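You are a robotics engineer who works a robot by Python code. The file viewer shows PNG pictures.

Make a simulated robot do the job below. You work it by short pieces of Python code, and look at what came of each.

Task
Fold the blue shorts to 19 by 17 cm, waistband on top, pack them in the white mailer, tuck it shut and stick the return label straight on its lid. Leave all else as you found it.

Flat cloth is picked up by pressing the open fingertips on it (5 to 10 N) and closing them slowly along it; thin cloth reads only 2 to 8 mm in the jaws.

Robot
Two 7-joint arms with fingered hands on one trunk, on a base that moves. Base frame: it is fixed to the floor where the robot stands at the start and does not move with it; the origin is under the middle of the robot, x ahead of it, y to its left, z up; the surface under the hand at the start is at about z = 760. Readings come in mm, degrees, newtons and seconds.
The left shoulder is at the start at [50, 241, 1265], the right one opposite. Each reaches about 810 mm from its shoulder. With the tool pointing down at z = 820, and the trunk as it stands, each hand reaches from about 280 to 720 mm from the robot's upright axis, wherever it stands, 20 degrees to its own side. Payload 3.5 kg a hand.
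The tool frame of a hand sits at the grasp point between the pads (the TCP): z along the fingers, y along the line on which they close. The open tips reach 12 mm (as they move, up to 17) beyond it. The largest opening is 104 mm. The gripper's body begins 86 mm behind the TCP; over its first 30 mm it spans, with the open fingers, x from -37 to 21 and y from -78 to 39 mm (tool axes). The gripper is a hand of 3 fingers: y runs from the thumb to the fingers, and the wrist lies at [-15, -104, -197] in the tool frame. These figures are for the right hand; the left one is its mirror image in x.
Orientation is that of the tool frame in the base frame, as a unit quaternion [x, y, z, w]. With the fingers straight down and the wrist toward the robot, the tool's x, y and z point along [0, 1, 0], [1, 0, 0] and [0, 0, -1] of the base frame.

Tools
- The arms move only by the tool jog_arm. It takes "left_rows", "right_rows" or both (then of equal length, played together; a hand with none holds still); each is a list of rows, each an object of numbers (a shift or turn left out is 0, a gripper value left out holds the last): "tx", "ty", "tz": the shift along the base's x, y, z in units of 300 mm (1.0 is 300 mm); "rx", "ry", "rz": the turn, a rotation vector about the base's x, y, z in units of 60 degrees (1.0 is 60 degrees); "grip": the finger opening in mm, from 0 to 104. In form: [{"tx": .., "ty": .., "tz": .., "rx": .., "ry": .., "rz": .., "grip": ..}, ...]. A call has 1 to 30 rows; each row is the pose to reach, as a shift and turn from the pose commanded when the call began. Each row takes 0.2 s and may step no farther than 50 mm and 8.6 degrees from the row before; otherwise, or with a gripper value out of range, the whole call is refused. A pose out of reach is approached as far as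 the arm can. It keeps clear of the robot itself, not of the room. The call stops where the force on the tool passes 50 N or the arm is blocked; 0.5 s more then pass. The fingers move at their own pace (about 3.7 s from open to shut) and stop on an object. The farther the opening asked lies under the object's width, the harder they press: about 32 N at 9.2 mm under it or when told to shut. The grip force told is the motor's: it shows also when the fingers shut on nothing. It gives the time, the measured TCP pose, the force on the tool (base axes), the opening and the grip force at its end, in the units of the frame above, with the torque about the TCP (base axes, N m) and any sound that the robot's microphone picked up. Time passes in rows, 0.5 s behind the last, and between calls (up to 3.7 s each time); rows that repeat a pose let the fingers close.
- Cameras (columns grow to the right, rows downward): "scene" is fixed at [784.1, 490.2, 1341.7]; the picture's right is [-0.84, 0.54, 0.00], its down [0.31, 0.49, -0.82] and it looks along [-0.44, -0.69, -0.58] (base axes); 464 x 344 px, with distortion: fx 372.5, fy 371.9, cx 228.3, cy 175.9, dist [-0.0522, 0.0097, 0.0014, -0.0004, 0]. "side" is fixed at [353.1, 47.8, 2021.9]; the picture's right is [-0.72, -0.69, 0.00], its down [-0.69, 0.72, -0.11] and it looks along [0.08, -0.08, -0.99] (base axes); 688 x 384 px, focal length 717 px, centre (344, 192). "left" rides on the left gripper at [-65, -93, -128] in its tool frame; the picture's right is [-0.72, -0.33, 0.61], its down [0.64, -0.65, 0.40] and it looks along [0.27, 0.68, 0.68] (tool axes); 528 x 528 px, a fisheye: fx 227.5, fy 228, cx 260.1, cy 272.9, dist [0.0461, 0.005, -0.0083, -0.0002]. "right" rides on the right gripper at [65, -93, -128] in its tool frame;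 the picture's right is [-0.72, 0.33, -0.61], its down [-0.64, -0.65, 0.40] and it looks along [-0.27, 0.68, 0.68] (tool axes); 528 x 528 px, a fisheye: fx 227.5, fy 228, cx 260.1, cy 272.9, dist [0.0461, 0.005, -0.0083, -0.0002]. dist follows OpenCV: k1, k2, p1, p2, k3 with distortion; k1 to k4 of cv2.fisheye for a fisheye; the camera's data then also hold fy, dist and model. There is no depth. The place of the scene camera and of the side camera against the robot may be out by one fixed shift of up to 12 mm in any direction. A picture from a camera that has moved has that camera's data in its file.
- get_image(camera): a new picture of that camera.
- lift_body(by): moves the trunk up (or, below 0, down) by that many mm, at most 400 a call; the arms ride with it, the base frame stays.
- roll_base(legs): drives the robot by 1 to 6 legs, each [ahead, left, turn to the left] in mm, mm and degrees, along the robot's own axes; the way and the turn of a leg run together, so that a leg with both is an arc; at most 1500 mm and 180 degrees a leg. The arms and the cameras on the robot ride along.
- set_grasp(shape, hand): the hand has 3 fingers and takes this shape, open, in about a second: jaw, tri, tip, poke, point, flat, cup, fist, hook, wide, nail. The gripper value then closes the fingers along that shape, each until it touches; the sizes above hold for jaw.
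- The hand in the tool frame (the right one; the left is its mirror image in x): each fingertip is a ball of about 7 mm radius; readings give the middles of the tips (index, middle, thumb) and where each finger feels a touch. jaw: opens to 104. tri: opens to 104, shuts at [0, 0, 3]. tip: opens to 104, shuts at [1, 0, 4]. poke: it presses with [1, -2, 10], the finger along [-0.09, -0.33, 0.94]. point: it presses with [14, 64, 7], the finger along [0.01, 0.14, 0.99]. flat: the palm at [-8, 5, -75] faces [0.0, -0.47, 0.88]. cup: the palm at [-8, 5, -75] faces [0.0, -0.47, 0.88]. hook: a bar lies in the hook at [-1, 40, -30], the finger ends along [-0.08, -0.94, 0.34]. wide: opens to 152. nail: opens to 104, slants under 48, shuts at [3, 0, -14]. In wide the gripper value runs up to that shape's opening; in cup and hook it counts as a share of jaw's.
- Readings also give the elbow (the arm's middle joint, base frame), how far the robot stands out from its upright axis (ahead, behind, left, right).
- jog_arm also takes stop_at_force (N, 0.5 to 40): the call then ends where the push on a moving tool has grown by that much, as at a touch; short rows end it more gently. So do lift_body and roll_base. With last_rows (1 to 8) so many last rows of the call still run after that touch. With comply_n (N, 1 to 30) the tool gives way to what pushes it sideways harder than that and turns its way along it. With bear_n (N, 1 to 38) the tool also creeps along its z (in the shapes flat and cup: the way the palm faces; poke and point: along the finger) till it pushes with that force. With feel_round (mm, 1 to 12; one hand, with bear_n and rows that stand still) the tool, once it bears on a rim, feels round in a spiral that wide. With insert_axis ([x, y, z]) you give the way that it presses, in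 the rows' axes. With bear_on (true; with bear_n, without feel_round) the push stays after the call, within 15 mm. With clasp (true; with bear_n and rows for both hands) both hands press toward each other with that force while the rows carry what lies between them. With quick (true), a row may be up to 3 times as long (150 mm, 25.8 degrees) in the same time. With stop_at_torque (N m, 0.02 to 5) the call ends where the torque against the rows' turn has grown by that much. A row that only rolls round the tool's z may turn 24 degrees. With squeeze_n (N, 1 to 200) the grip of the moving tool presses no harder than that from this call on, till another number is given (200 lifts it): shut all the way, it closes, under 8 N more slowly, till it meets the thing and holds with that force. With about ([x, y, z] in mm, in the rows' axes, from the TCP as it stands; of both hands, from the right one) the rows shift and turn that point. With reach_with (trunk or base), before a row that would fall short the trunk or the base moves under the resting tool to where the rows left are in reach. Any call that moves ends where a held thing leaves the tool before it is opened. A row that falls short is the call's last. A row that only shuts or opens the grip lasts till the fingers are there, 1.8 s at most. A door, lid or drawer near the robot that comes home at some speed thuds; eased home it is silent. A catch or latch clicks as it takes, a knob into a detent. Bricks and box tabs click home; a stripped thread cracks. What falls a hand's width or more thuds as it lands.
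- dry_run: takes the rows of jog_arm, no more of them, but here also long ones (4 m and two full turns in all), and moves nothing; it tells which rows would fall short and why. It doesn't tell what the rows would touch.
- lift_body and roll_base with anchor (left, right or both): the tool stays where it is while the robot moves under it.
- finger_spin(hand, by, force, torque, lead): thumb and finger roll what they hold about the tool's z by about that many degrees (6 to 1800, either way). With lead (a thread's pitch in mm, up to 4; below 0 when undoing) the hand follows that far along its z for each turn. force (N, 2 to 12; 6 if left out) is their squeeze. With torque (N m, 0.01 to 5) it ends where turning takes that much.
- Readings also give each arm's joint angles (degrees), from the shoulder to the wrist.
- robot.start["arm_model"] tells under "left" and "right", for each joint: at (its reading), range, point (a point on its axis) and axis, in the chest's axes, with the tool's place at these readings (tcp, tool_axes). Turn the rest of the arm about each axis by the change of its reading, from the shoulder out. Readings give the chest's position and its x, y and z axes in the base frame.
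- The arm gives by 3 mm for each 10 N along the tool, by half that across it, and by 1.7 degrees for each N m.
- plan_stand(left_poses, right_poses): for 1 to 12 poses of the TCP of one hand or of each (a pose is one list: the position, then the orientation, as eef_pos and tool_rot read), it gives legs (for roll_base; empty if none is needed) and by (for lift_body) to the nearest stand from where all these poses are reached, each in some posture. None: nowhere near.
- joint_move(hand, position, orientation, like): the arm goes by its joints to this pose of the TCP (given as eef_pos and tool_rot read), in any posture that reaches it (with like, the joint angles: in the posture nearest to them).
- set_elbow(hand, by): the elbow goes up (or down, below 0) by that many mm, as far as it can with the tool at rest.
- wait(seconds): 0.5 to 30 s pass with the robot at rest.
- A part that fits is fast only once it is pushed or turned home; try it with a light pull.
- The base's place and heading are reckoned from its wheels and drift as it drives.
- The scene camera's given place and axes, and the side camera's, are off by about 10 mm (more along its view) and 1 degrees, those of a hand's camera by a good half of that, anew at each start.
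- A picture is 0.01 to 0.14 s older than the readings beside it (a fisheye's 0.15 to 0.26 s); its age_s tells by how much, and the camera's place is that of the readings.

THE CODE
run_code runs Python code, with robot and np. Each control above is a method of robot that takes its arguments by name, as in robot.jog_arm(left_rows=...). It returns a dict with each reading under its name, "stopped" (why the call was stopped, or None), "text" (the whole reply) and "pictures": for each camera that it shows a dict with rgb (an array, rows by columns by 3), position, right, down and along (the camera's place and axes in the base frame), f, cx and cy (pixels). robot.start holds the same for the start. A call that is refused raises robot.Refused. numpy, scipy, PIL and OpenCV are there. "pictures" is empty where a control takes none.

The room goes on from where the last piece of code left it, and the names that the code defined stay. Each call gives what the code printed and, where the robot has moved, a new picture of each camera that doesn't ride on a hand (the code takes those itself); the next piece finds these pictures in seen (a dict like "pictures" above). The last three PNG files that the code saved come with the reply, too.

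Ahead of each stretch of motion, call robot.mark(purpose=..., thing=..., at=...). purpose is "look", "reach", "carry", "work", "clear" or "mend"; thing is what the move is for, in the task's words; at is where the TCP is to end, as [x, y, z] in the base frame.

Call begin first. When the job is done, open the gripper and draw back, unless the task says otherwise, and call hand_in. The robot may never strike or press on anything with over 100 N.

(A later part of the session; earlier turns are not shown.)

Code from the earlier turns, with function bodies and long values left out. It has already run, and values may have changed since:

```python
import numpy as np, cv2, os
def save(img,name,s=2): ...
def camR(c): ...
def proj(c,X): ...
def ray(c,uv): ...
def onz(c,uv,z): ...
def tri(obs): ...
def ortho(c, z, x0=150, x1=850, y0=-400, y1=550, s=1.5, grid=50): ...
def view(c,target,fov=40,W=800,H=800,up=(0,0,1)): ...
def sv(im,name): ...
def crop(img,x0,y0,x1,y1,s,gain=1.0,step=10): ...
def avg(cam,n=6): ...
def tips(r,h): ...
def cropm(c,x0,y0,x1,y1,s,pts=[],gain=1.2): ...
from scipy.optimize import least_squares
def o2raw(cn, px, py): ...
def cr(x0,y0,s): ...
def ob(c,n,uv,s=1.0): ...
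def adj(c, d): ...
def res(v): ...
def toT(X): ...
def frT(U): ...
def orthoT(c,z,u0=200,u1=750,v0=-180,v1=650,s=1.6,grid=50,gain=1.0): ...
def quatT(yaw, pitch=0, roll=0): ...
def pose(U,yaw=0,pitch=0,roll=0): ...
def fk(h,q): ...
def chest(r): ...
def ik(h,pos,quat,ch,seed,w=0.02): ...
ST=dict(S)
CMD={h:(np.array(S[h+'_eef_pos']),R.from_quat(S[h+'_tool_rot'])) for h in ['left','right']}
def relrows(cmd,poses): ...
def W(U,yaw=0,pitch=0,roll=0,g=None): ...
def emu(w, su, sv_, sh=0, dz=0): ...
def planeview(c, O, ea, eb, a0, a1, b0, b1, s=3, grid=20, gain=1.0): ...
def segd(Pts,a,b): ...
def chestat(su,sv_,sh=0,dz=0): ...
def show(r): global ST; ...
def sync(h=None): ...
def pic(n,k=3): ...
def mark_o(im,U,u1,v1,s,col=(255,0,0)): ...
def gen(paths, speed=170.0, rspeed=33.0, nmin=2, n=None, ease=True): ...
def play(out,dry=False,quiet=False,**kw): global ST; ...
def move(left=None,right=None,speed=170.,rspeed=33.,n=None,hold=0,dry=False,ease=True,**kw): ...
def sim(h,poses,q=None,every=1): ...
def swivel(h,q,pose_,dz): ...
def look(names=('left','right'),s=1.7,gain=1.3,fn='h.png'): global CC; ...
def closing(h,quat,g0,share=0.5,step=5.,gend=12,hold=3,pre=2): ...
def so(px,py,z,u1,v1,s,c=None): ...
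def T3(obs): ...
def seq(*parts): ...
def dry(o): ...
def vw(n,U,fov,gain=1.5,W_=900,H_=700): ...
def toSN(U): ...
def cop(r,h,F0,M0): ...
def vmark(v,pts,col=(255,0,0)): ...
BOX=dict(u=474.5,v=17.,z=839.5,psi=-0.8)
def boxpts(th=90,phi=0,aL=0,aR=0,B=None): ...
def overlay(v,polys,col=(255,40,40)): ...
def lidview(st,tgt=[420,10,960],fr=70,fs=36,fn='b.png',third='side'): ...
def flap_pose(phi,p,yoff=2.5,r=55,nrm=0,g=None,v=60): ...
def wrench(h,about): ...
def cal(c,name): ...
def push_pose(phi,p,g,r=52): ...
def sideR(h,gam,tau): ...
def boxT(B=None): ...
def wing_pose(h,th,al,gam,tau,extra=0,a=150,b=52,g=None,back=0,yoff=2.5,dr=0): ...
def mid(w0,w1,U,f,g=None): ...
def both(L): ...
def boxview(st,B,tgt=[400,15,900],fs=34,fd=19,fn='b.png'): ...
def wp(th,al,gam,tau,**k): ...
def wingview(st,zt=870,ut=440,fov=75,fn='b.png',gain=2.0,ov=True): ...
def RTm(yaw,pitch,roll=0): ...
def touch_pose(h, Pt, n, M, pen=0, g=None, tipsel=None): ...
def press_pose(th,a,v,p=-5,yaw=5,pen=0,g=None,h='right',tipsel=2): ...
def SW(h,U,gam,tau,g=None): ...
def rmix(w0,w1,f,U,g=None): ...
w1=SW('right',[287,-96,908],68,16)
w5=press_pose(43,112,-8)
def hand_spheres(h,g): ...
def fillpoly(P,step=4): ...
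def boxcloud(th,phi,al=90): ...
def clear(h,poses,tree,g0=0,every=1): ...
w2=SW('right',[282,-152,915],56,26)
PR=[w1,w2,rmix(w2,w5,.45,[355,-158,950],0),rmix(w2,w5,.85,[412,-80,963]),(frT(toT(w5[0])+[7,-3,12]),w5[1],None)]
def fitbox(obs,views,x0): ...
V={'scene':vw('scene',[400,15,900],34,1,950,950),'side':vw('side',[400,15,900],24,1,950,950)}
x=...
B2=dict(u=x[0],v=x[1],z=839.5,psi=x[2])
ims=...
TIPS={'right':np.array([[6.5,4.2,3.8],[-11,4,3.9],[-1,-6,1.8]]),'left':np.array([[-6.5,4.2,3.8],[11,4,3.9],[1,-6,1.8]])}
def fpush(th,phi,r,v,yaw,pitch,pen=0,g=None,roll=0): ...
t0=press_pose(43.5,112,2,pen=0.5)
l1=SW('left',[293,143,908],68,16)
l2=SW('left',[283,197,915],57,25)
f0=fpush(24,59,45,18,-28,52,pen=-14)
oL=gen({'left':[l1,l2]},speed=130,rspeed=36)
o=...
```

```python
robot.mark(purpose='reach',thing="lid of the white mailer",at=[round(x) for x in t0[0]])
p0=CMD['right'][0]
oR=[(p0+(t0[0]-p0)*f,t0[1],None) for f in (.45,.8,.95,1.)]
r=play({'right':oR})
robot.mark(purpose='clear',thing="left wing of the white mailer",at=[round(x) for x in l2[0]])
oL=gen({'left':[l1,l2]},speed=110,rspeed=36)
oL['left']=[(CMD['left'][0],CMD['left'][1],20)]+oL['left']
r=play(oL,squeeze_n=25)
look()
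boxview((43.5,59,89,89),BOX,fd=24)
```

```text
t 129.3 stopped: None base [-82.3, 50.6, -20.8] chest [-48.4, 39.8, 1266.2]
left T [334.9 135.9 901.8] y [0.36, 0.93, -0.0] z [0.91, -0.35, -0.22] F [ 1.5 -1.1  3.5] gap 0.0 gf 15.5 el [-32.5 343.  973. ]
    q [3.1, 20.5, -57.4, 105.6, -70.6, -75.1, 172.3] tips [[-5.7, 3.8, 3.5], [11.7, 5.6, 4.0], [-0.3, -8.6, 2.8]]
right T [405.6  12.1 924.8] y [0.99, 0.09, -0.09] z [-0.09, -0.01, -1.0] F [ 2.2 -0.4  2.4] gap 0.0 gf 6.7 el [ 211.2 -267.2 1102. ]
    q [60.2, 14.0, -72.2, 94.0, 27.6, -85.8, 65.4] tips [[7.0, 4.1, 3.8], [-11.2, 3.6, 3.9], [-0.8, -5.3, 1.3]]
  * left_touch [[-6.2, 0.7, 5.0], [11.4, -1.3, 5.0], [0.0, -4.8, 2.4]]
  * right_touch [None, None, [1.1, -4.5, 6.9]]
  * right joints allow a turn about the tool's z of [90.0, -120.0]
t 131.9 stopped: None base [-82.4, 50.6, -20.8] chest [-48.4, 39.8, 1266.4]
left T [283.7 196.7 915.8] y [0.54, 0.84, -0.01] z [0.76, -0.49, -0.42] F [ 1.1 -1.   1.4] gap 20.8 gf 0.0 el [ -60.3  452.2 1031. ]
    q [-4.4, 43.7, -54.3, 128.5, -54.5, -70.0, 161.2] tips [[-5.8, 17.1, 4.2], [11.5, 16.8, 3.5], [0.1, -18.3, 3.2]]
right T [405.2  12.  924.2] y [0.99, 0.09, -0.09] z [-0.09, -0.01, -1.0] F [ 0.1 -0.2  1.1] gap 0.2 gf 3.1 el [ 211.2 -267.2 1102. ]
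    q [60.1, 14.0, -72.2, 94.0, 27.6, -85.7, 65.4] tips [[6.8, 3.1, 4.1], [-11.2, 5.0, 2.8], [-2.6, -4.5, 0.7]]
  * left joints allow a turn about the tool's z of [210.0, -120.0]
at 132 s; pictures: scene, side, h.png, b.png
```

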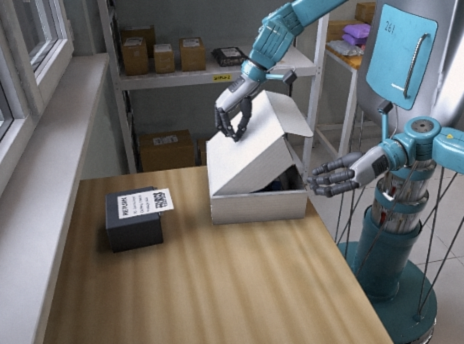

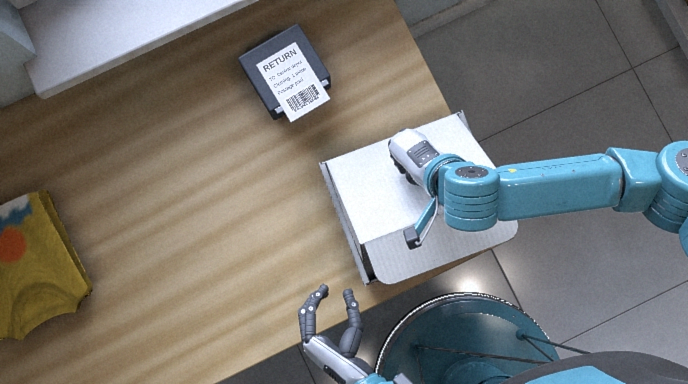

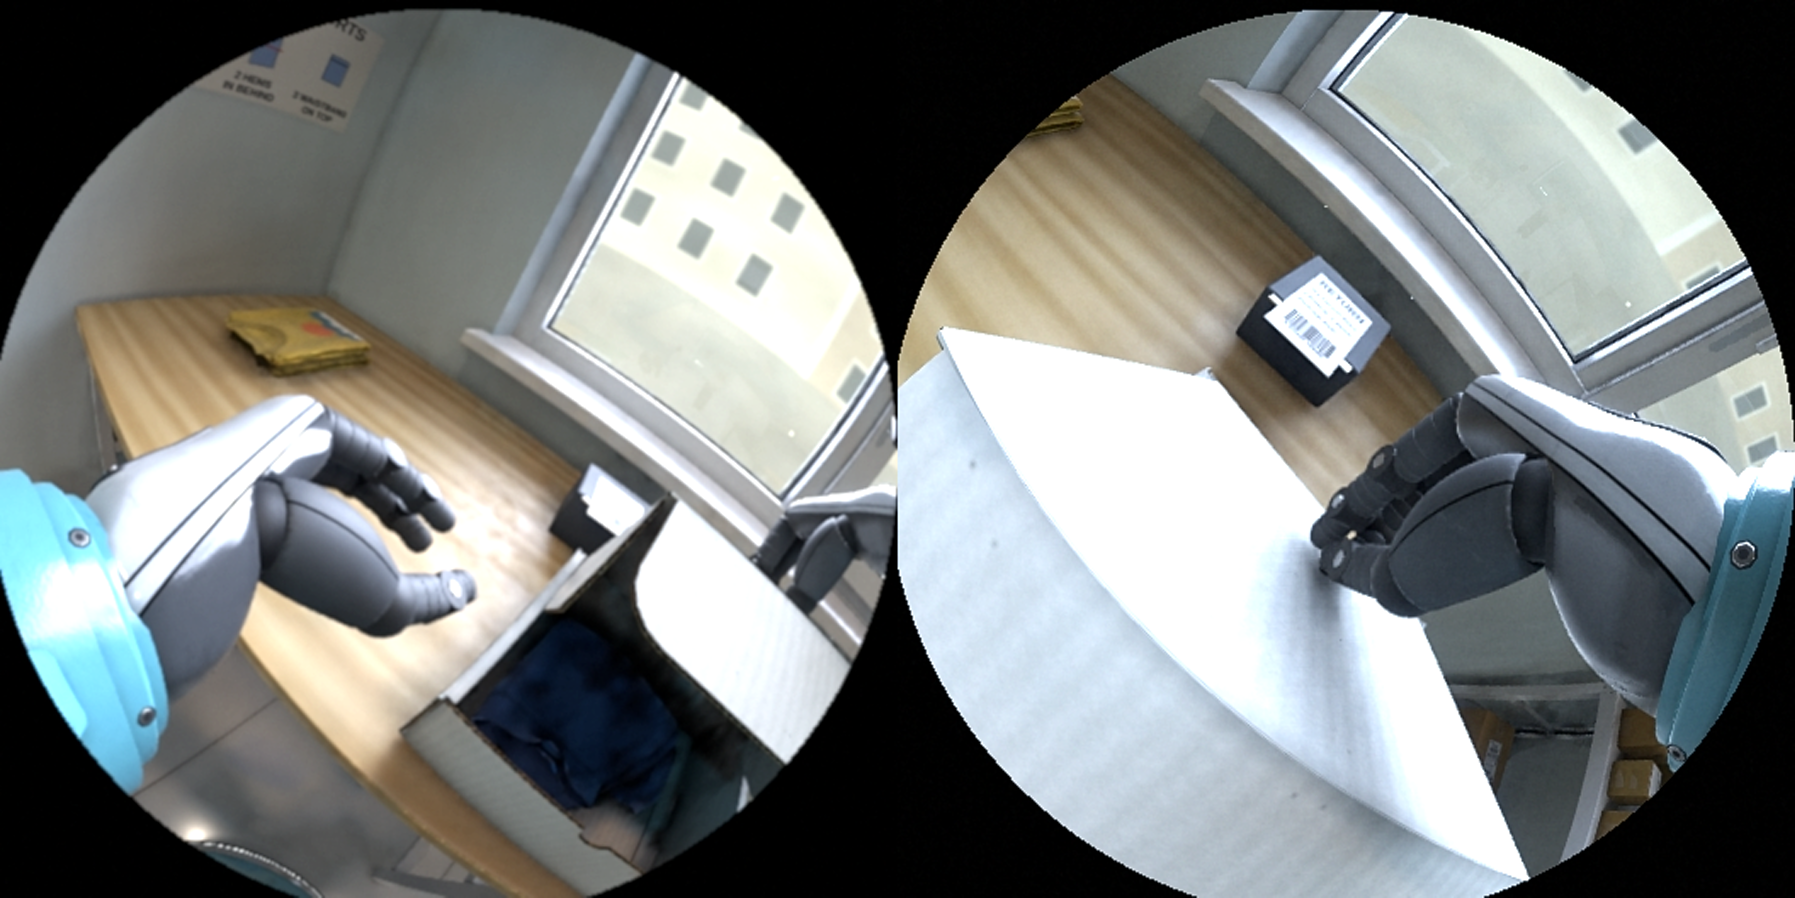

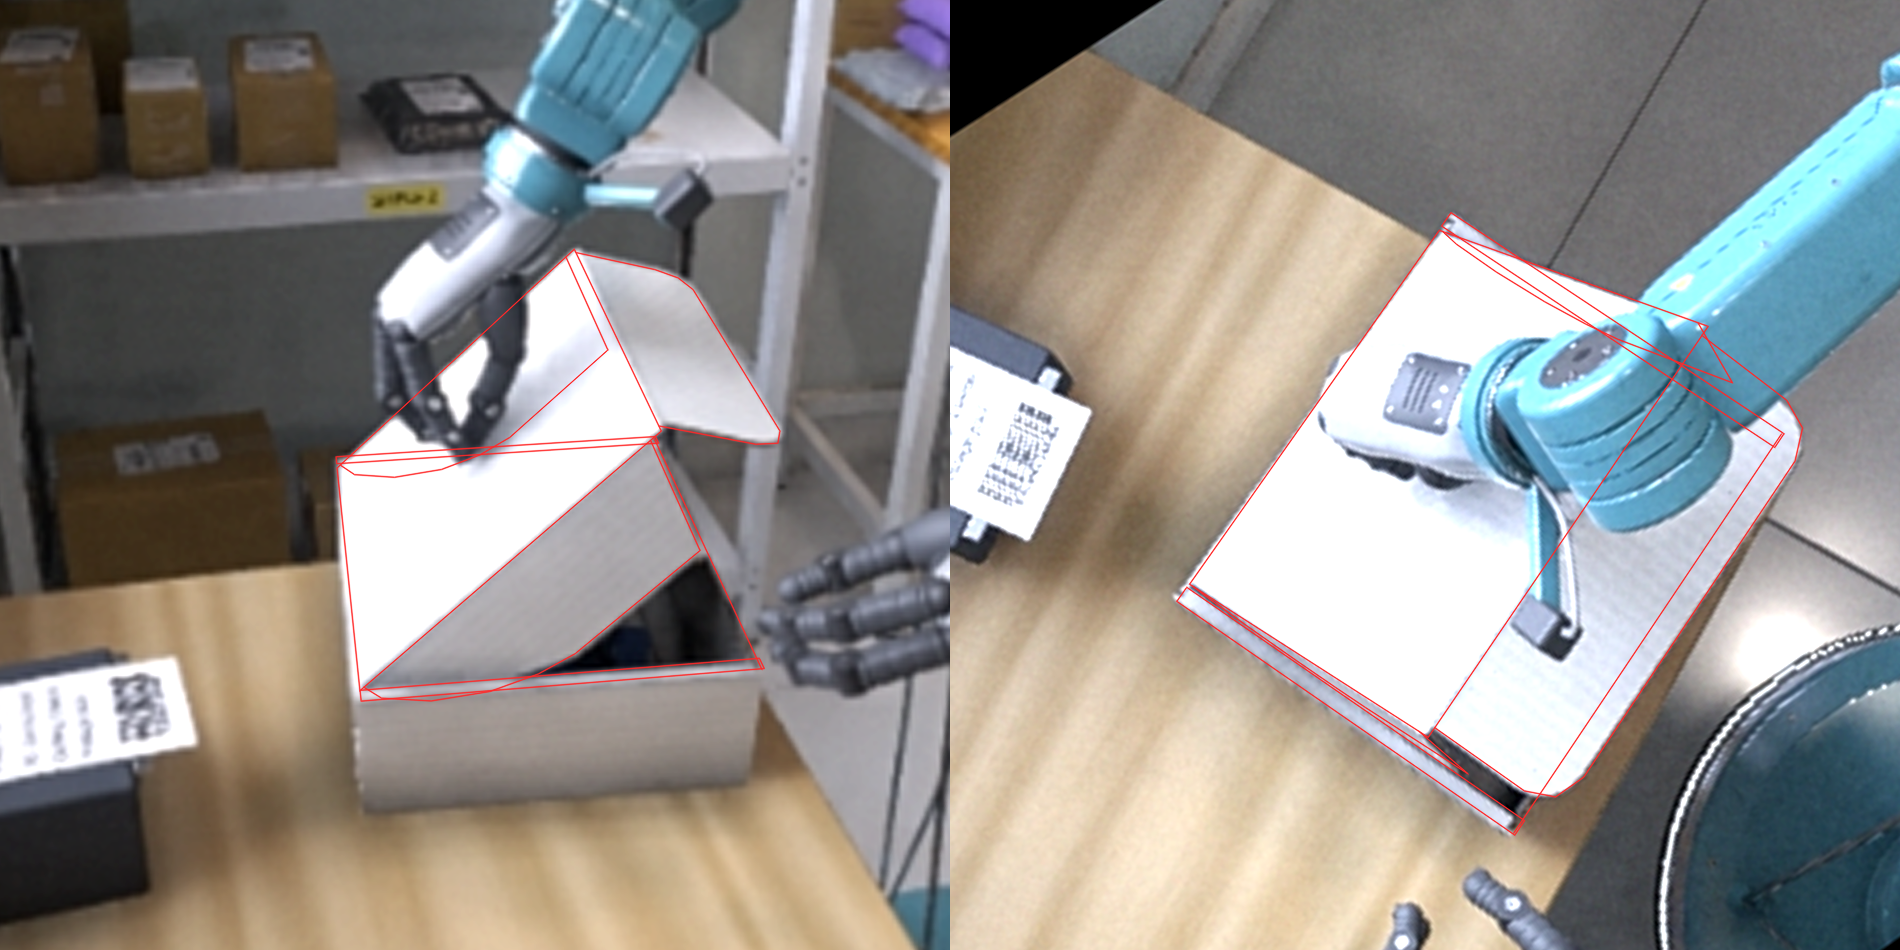

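```python
def aof(th): return 112-(43.5-th)*0.19
def PP(th,pen=2.5,da=0,v=2): return press_pose(th,aof(th)+da,v,pen=pen)
YA,PI=-30,52
f0=fpush(30,59,45,15,YA,PI,pen=-9)
Lw=[rmix(l2,f0,.5,[248,178,940],0),rmix(l2,f0,.85,[236,100,945]),f0]
Rw=[PP(39),PP(34),PP(30)]
o=gen({'left':Lw,'right':Rw},speed=130,rspeed=36); N=len(o['left']); print(N,dry(o))
Rb,O=boxT()
for i in range(N):
    P=Rb.T@(toT(o['right'][i][0])-O); th=np.degrees(np.arctan2(P[2],-P[0]))-np.degrees(np.arctan2(*(Rb.T@(toT(t0[0])-O))[[2,0]]*[1,-1]))+43.5
    print(round(th,1),end=' '); clear('left',[o['left'][i]],boxcloud(th+1,59),20 if i<4 else 0)
```

```text
16 True
43.1 0 [281. 196. 918.] [('ttip', 54), ('itip', 59)] zmin 899
42.6 0 [278. 195. 921.] [('ttip', 55), ('itip', 59)] zmin 903
42.1 0 [274. 193. 925.] [('ttip', 56), ('itip', 59)] zmin 907
41.4 0 [270. 191. 928.] [('ttip', 57), ('itip', 59)] zmin 911
40.6 0 [265. 188. 932.] [('itip', 54), ('ttip', 55)] zmin 916
39.7 0 [259. 185. 935.] [('itip', 47), ('ttip', 50)] zmin 921
38.6 0 [253. 181. 938.] [('itip', 41), ('ttip', 45)] zmin 921
37.5 0 [246. 176. 941.] [('itip', 36), ('ttip', 41)] zmin 920
36.3 0 [240. 162. 942.] [('itip', 23), ('ttip', 29)] zmin 920
35.1 0 [237. 141. 944.] [('itip', 9), ('ttip', 15)] zmin 921
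33.9 0 [235. 119. 945.] [('mtip', 4), ('ttip', 7)] zmin 922
32.8 0 [236. 100. 945.] [('ttip', 6), ('mtip', 8)] zmin 923
31.7 0 [238.  83. 945.] [('ttip', 8), ('mtip', 10)] zmin 924
30.6 0 [241.  66. 945.] [('ttip', 9), ('mtip', 11)] zmin 925
29.6 0 [244.  50. 944.] [('ttip', 9), ('mtip', 12)] zmin 926
28.7 0 [248.  35. 944.] [('ttip', 8), ('mtip', 11)] zmin 927
at 132 s; pictures: scene, side
```

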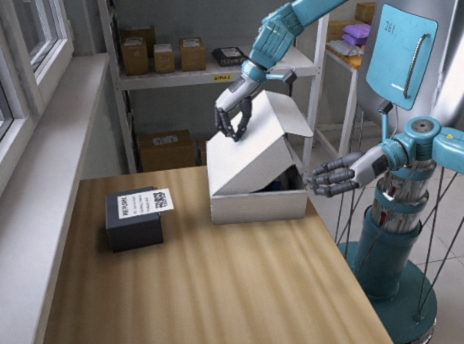

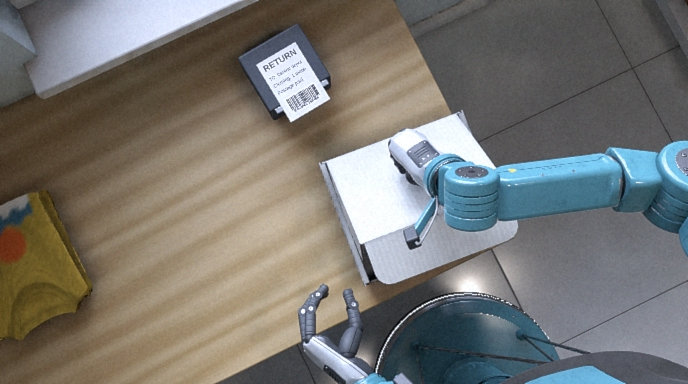

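```python
f0=fpush(29,59,46,15,YA,PI,pen=-12)
Lw=[rmix(l2,f0,.5,[246,178,940],0),rmix(l2,f0,.85,[232,100,946]),f0]
Rw=[PP(36),PP(30.5),PP(29)]
o=gen({'left':Lw,'right':Rw},speed=130,rspeed=36)
robot.mark(purpose='work',thing="lid and tuck flap of the white mailer",at=[round(x) for x in f0[0]])
if dry(o):
    r=play(o)
    look()
    boxview((29,59,89,89),BOX,fd=24)
```

```text
t 135.6 stopped: None base [-82.4, 50.7, -20.8] chest [-48.6, 40.0, 1266.5]
left T [243.7  35.1 942.9] y [0.53, -0.3, 0.79] z [0.68, -0.4, -0.61] F [-0.5 -0.4  2.7] gap 0.0 gf 5.8 el [ -14.8  425.7 1012. ]
    q [8.4, 38.3, -72.4, 125.3, -75.4, -45.7, 90.8] tips [[-5.7, 0.5, 3.0], [9.7, 1.6, 3.1], [1.7, -4.1, 2.2]]
right T [388.3  13.6 900. ] y [0.99, 0.09, -0.09] z [-0.09, -0.01, -1.0] F [ 1.9 -0.2  2.9] gap 0.0 gf 3.0 el [ 202.8 -270.4 1091. ]
    q [57.8, 14.7, -75.0, 95.4, 25.0, -84.4, 68.3] tips [[6.2, -0.7, 2.7], [-10.9, 5.8, 5.7], [-3.4, 0.5, 1.0]]
  * left joints allow a turn about the tool's z of [180.0, -20.0]
  * right joints allow a turn about the tool's z of [90.0, -120.0]
at 136 s; pictures: scene, side, h.png, b.png
```

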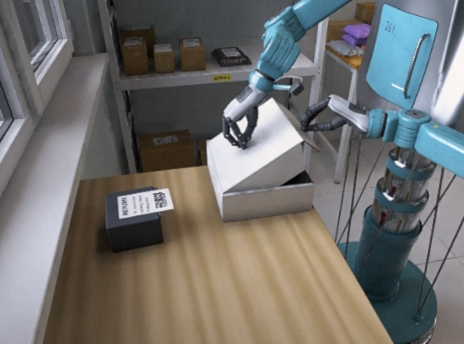

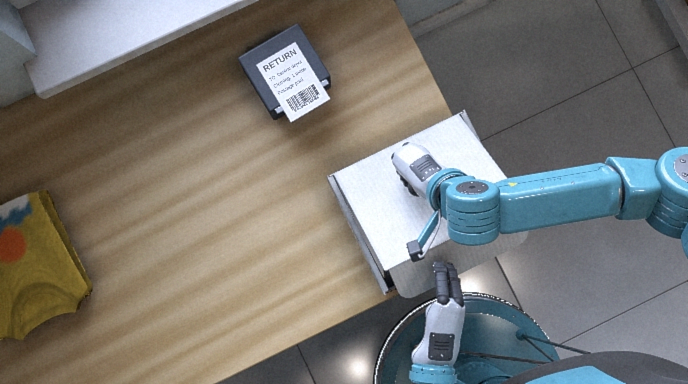

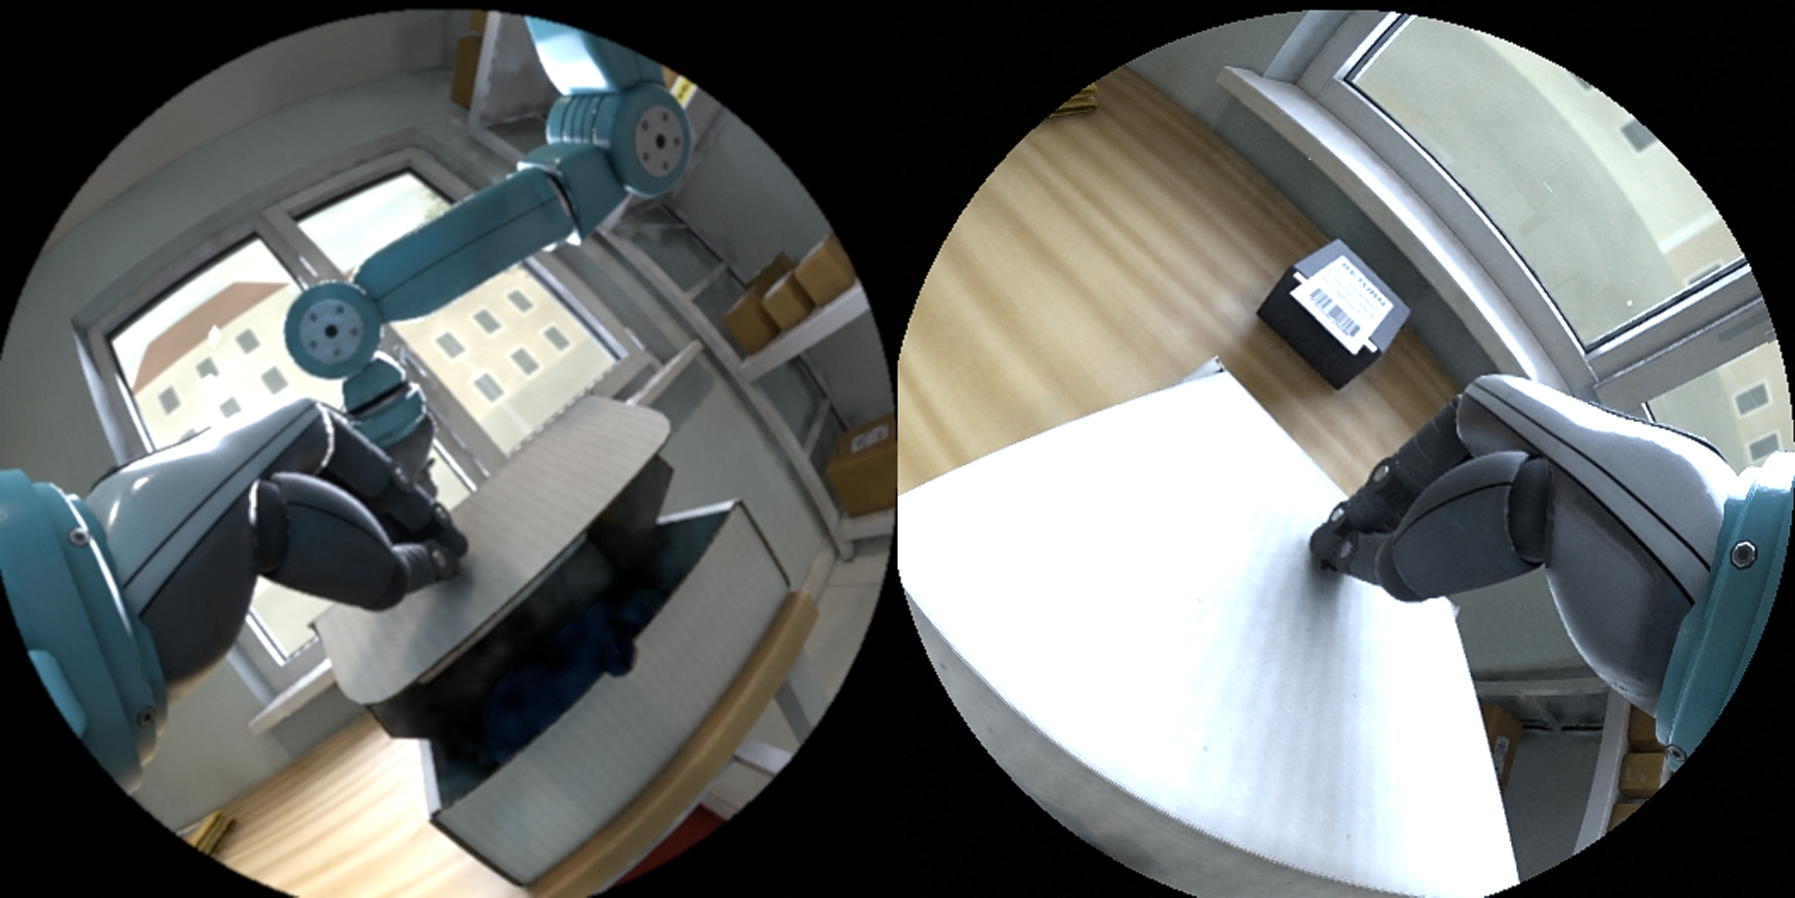

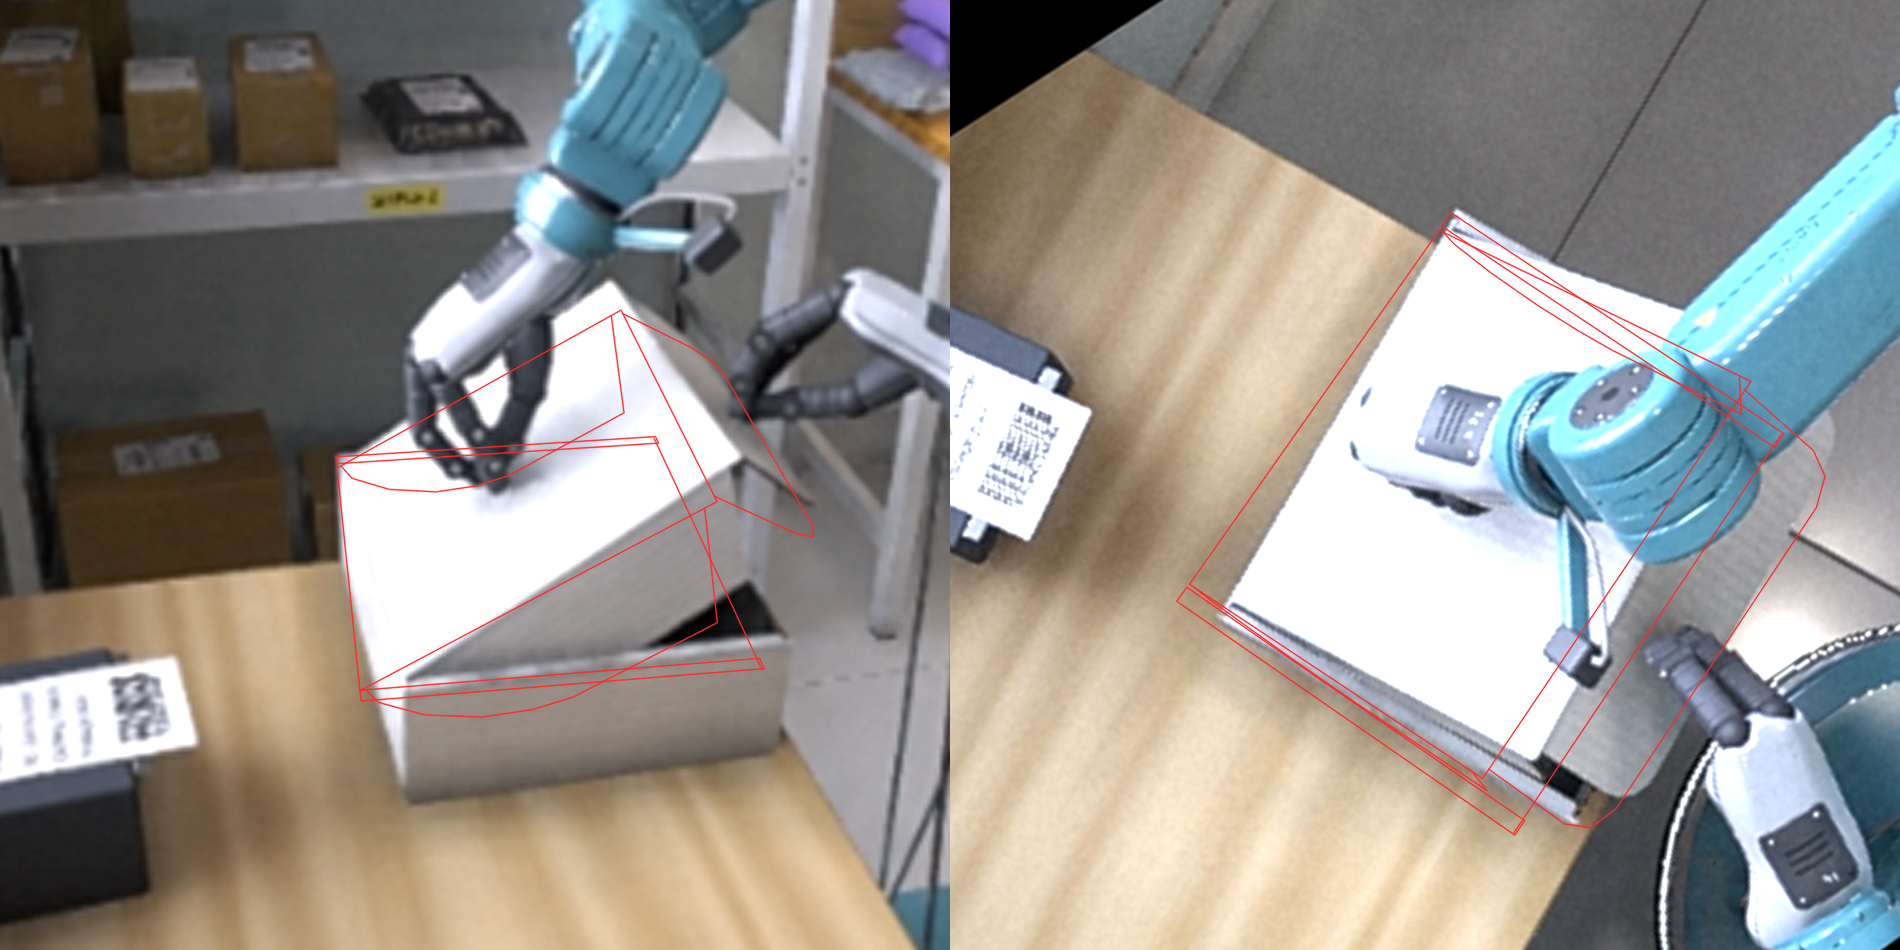

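```python
V={'scene':vw('scene',[400,15,900],34,1,950,950),'side':vw('side',[400,15,900],24,1,950,950)}
x=fitbox([('scene','fR',(612,283)),('scene','fL',(742,461)),('scene','hL',(406,678)),('scene','bBL',(407,802)),('scene','bFL',(779,750)),('scene','tFL',(790,638)),('side','tBR',(1455-950,209)),('side','tBL',(1218-950,620)),('side','fL',(1535-950,758)),('side','tFL',(1573-950,821))],V,[465,0,3,33,59])
BOX.update(u=x[0],v=x[1],psi=x[2])
boxview((x[3],59,90,90),BOX,fd=24)
ims=[overlay(vw('left',[270,0,870],115,1.8,950,950),boxpts(x[3],59,90,90)),overlay(vw('right',[400,10,880],125,1.0,950,950),boxpts(x[3],59,90,90))]
sv(np.hstack(ims),'c.png')
for p in boxpts(x[3],59,90,90)[4:6]: print(toT(p).round(0).tolist())
print(toT(tips(ST,'right')),toT(tips(ST,'left')))
```

```text
[460.4  -1.9  -0.1  32.2  59. ] [-2.  -0.3 -2.6  0.3 -3.2  1.9  0.1  6.1 -0.9  2.9  2.9 -0.1  2.  -2.7 -0.2 -3.5  1.9  3.1  4.9  0.8  0. ]
[[461.0, 117.0, 841.0], [461.0, 126.0, 841.0], [247.0, 126.0, 841.0], [247.0, 117.0, 841.0], [461.0, 117.0, 841.0]]
[[460.0, -120.0, 841.0], [460.0, -129.0, 841.0], [246.0, -129.0, 841.0], [246.0, -120.0, 841.0], [460.0, -120.0, 841.0]]
[[386.8  19.7 897.4]
 [394.5   3.2 893.8]
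 [389.   10.3 899. ]] [[243.2  28.8 941.5]
 [251.6  41.7 942.2]
 [243.9  36.9 938.3]]
at 136 s; pictures: b.png, c.png
```

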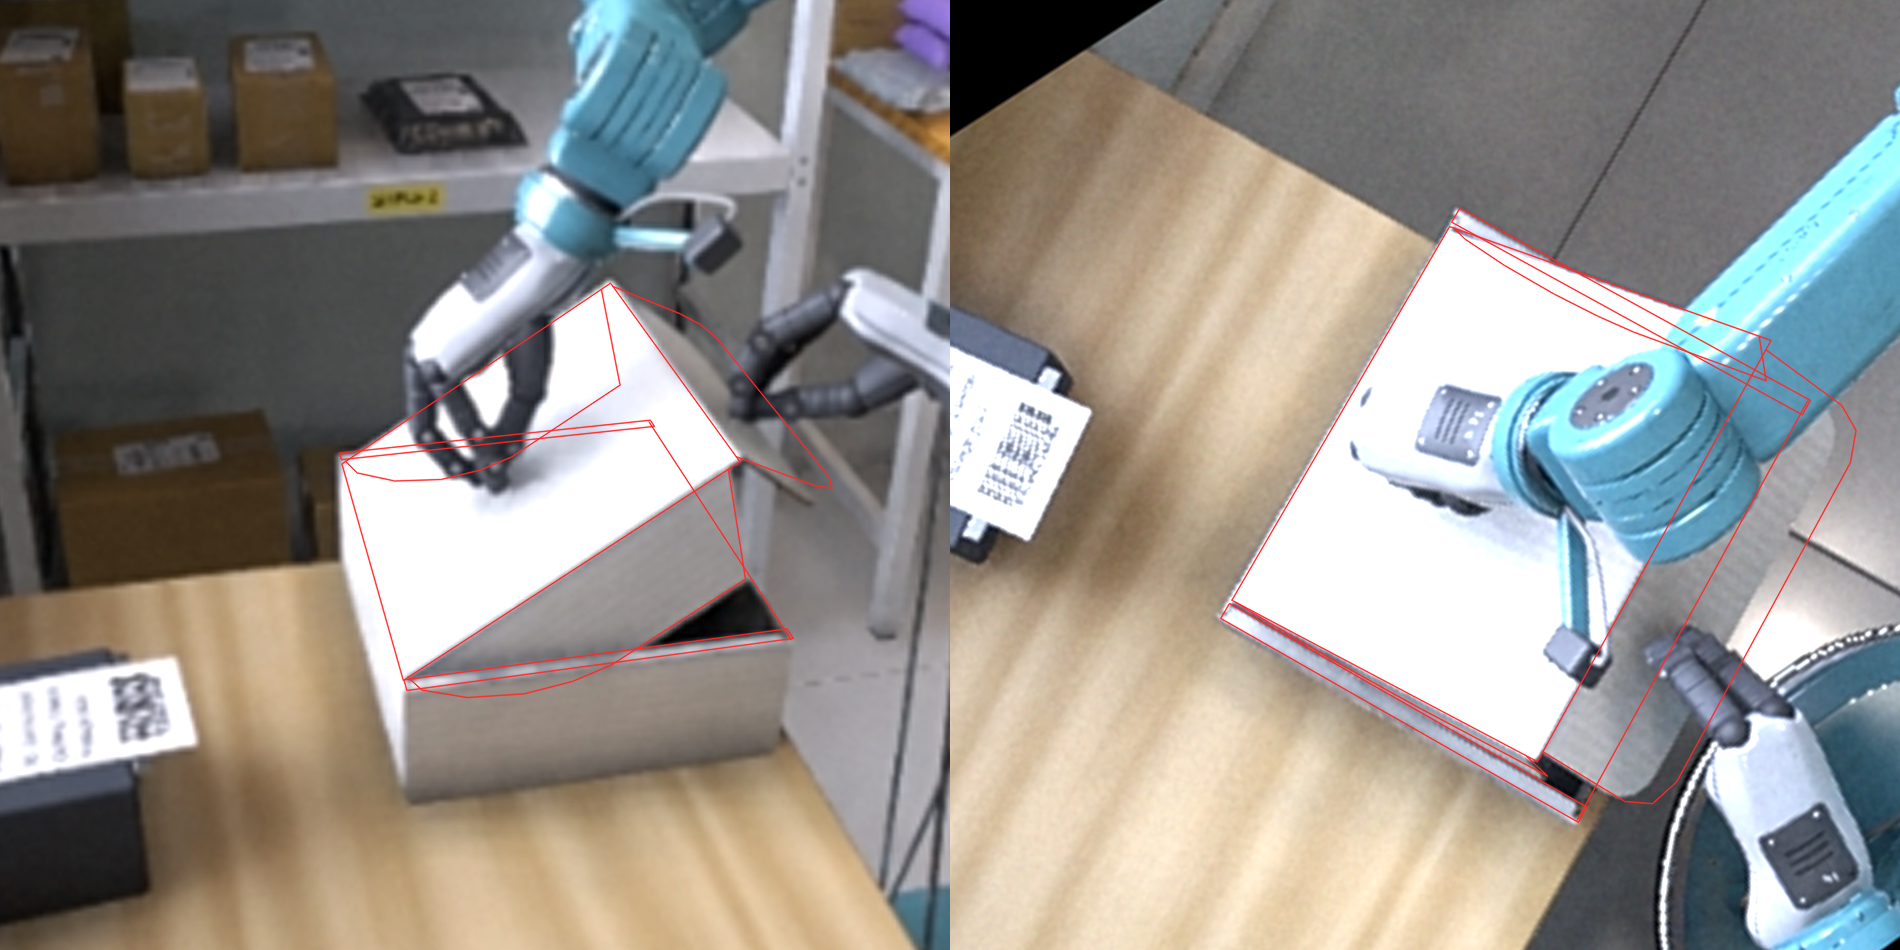

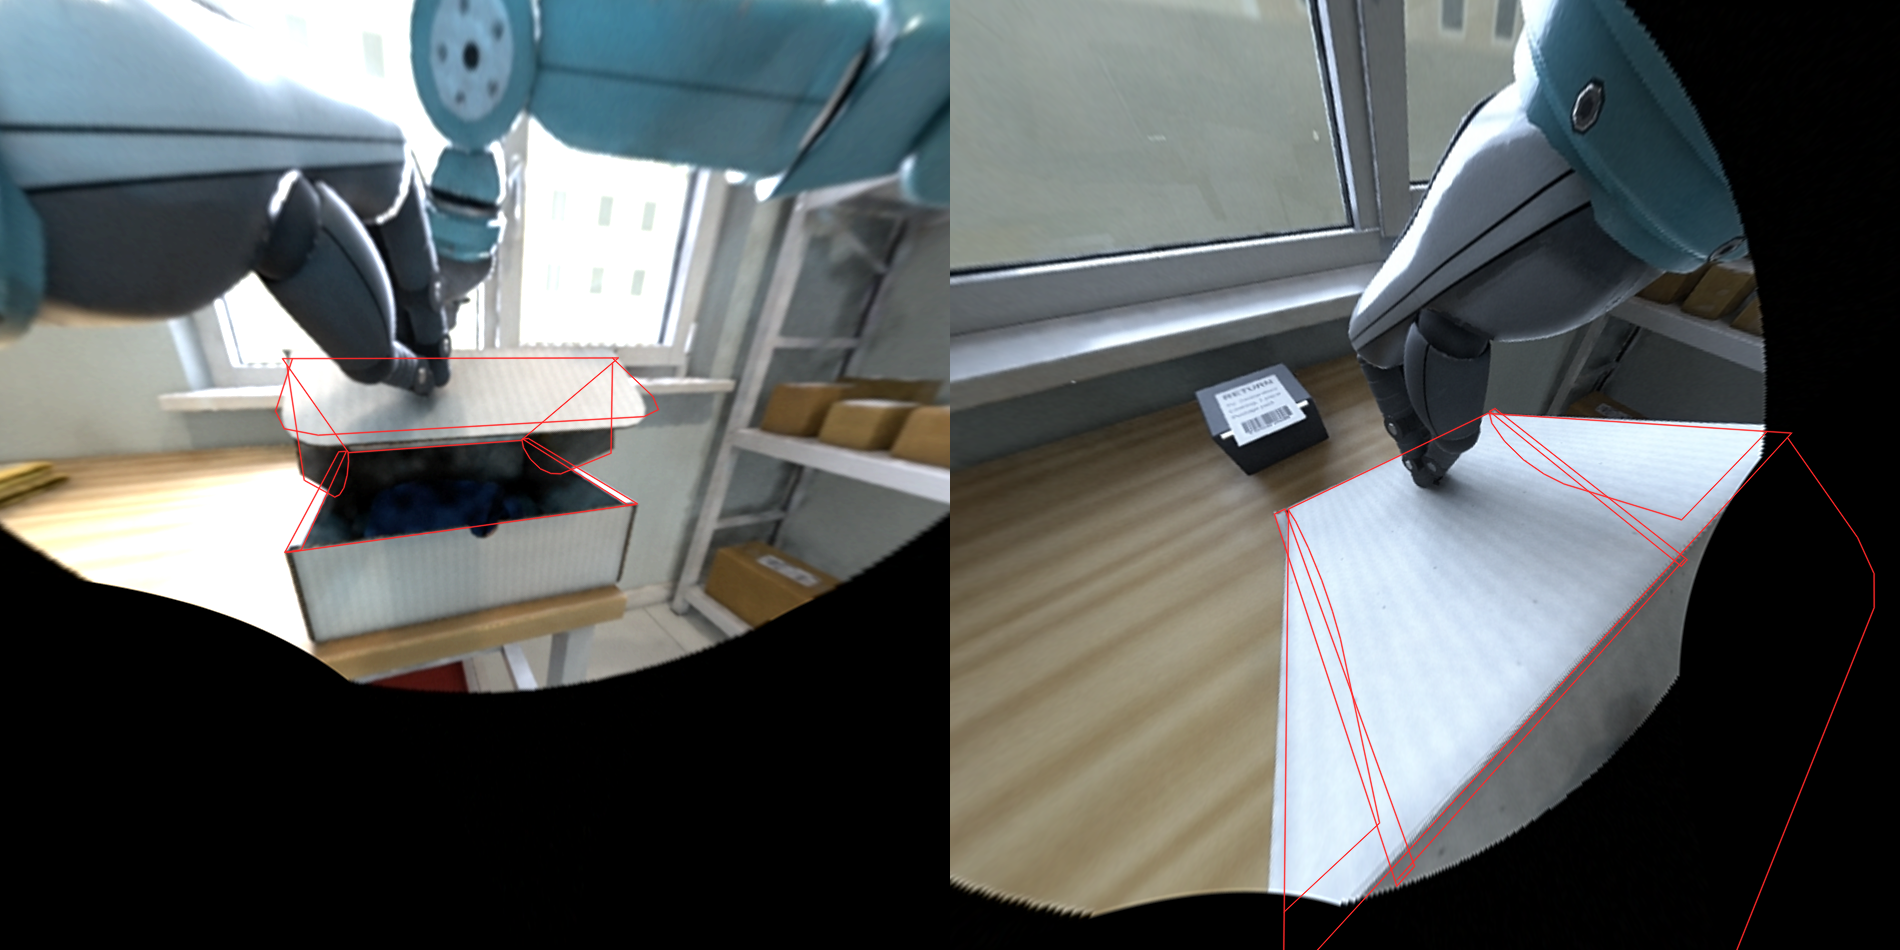

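```python
TIPS['left']=np.array([[-5.7,0.5,3],[9.7,1.5,3.1],[1.7,-4.5,2.2]])
th0=32.4
print('now',toT(CMD['left'][0]),[toT(fpush(th0,ph,r_,44,YA,PI)[0]).round(1).tolist() for ph,r_ in((66,32),(70,30),(70,36))])
BOX['u']=462.5; a1=fpush(29.5,82,38,45,YA,PI,pen=2)
BOX['u']=464; a2=fpush(26.5,94,42,46,YA,PI,pen=3.5)
BOX['u']=465.5; a3=fpush(23.5,105,44,47,YA,PI,pen=5)
print([toT(a[0]).round(1).tolist() for a in (a1,a2,a3)])
pr=toT(CMD['right'][0]); rr=CMD['right'][1]
Rw=[(frT(pr+d),rr,None) for d in ([0,1,-4],[-.5,2,-8],[-1,3,-12])]
o=gen({'left':[a1,a2,a3],'right':Rw},speed=45,rspeed=30); print(len(o['left']),dry(o))
```

```text
now [244.3  35.5 942.1] [[244.3, 35.8, 942.3], [246.6, 35.8, 941.3], [241.9, 35.8, 937.6]]
[[243.8, 36.8, 917.5], [247.7, 37.8, 897.0], [255.2, 38.8, 880.8]]
8 True
at 136 s; pictures: scene, side
```

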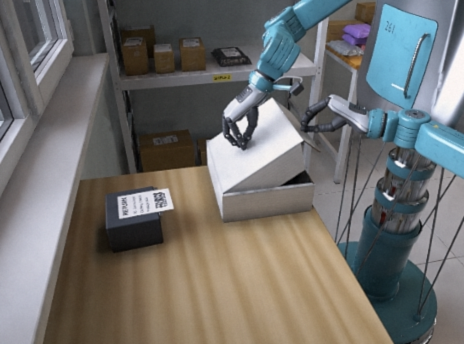

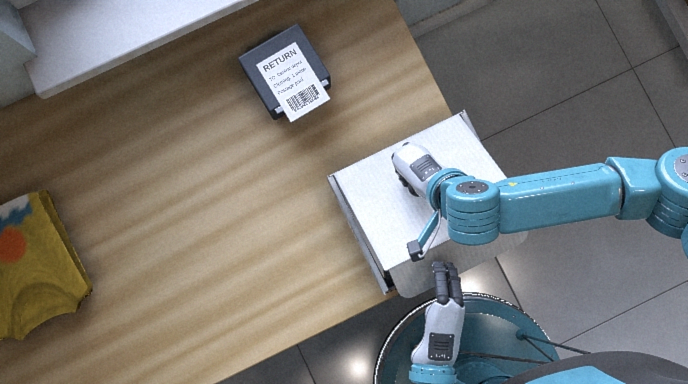

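```python
BOX['u']=460.4; a0=fpush(32.4,64,49,44,YA,PI,pen=0)
BOX['u']=462; a1=fpush(30,80,48,45,YA,PI,pen=2)
BOX['u']=463.5; a2=fpush(27,93,46.5,45,YA,PI,pen=3.5)
BOX['u']=465; a3=fpush(24.5,104,45,46,YA,PI,pen=5)
print([toT(a[0]).round(1).tolist() for a in (a0,a1,a2,a3)])
Rw=[(frT(pr+d),rr,None) for d in ([0,0,0],[0,.5,-3.5],[0,1,-7.2],[0,1.5,-10.5])]
o=gen({'left':[a0,a1,a2,a3],'right':Rw},speed=45,rspeed=30); print(len(o['left']))
robot.mark(purpose='work',thing="tuck flap of the white mailer",at=[round(x) for x in a3[0]])
if dry(o):
    r=play(o)
    look()
    boxview((24.5,104,90,90),BOX,fd=24)
    ims=[overlay(vw('left',[260,0,860],115,1.8,950,950),boxpts(24.5,104,90,90)),overlay(vw('scene',[290,60,870],14,1.3,950,950),boxpts(24.5,104,90,90))]
    sv(np.hstack(ims),'c.png')
```

```text
[[229.4, 35.9, 934.5], [236.7, 36.8, 912.7], [245.2, 36.8, 895.1], [254.6, 37.8, 883.6]]
9
t 138.7 stopped: None base [-82.4, 50.6, -20.8] chest [-48.9, 40.0, 1266.4]
left T [253.7  37.6 884.8] y [0.53, -0.3, 0.79] z [0.68, -0.4, -0.61] F [-3.2 -0.7  3. ] gap 0.0 gf 2.4 el [ -10.   415.8 1006. ]
    q [9.5, 36.0, -73.9, 111.8, -86.7, -44.9, 106.4] tips [[-5.8, 2.5, 3.7], [10.8, 1.3, 3.5], [0.7, -6.6, 2.8]]
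right T [388.4  14.8 890. ] y [0.99, 0.09, -0.09] z [-0.09, -0.01, -1.0] F [ 2.2 -0.4  3.6] gap 0.0 gf 2.9 el [ 200.8 -268.  1087. ]
    q [56.9, 14.3, -75.5, 94.0, 24.0, -83.1, 68.4] tips [[8.5, -0.9, 3.2], [-11.3, 6.2, 5.5], [-3.8, 0.2, -1.1]]
  * left_touch [None, [12.5, 3.2, 5.1], None]
  * left joints allow a turn about the tool's z of [210.0, -50.0]
  * right joints allow a turn about the tool's z of [90.0, -120.0]
at 139 s; pictures: scene, side, h.png, b.png, c.png
```

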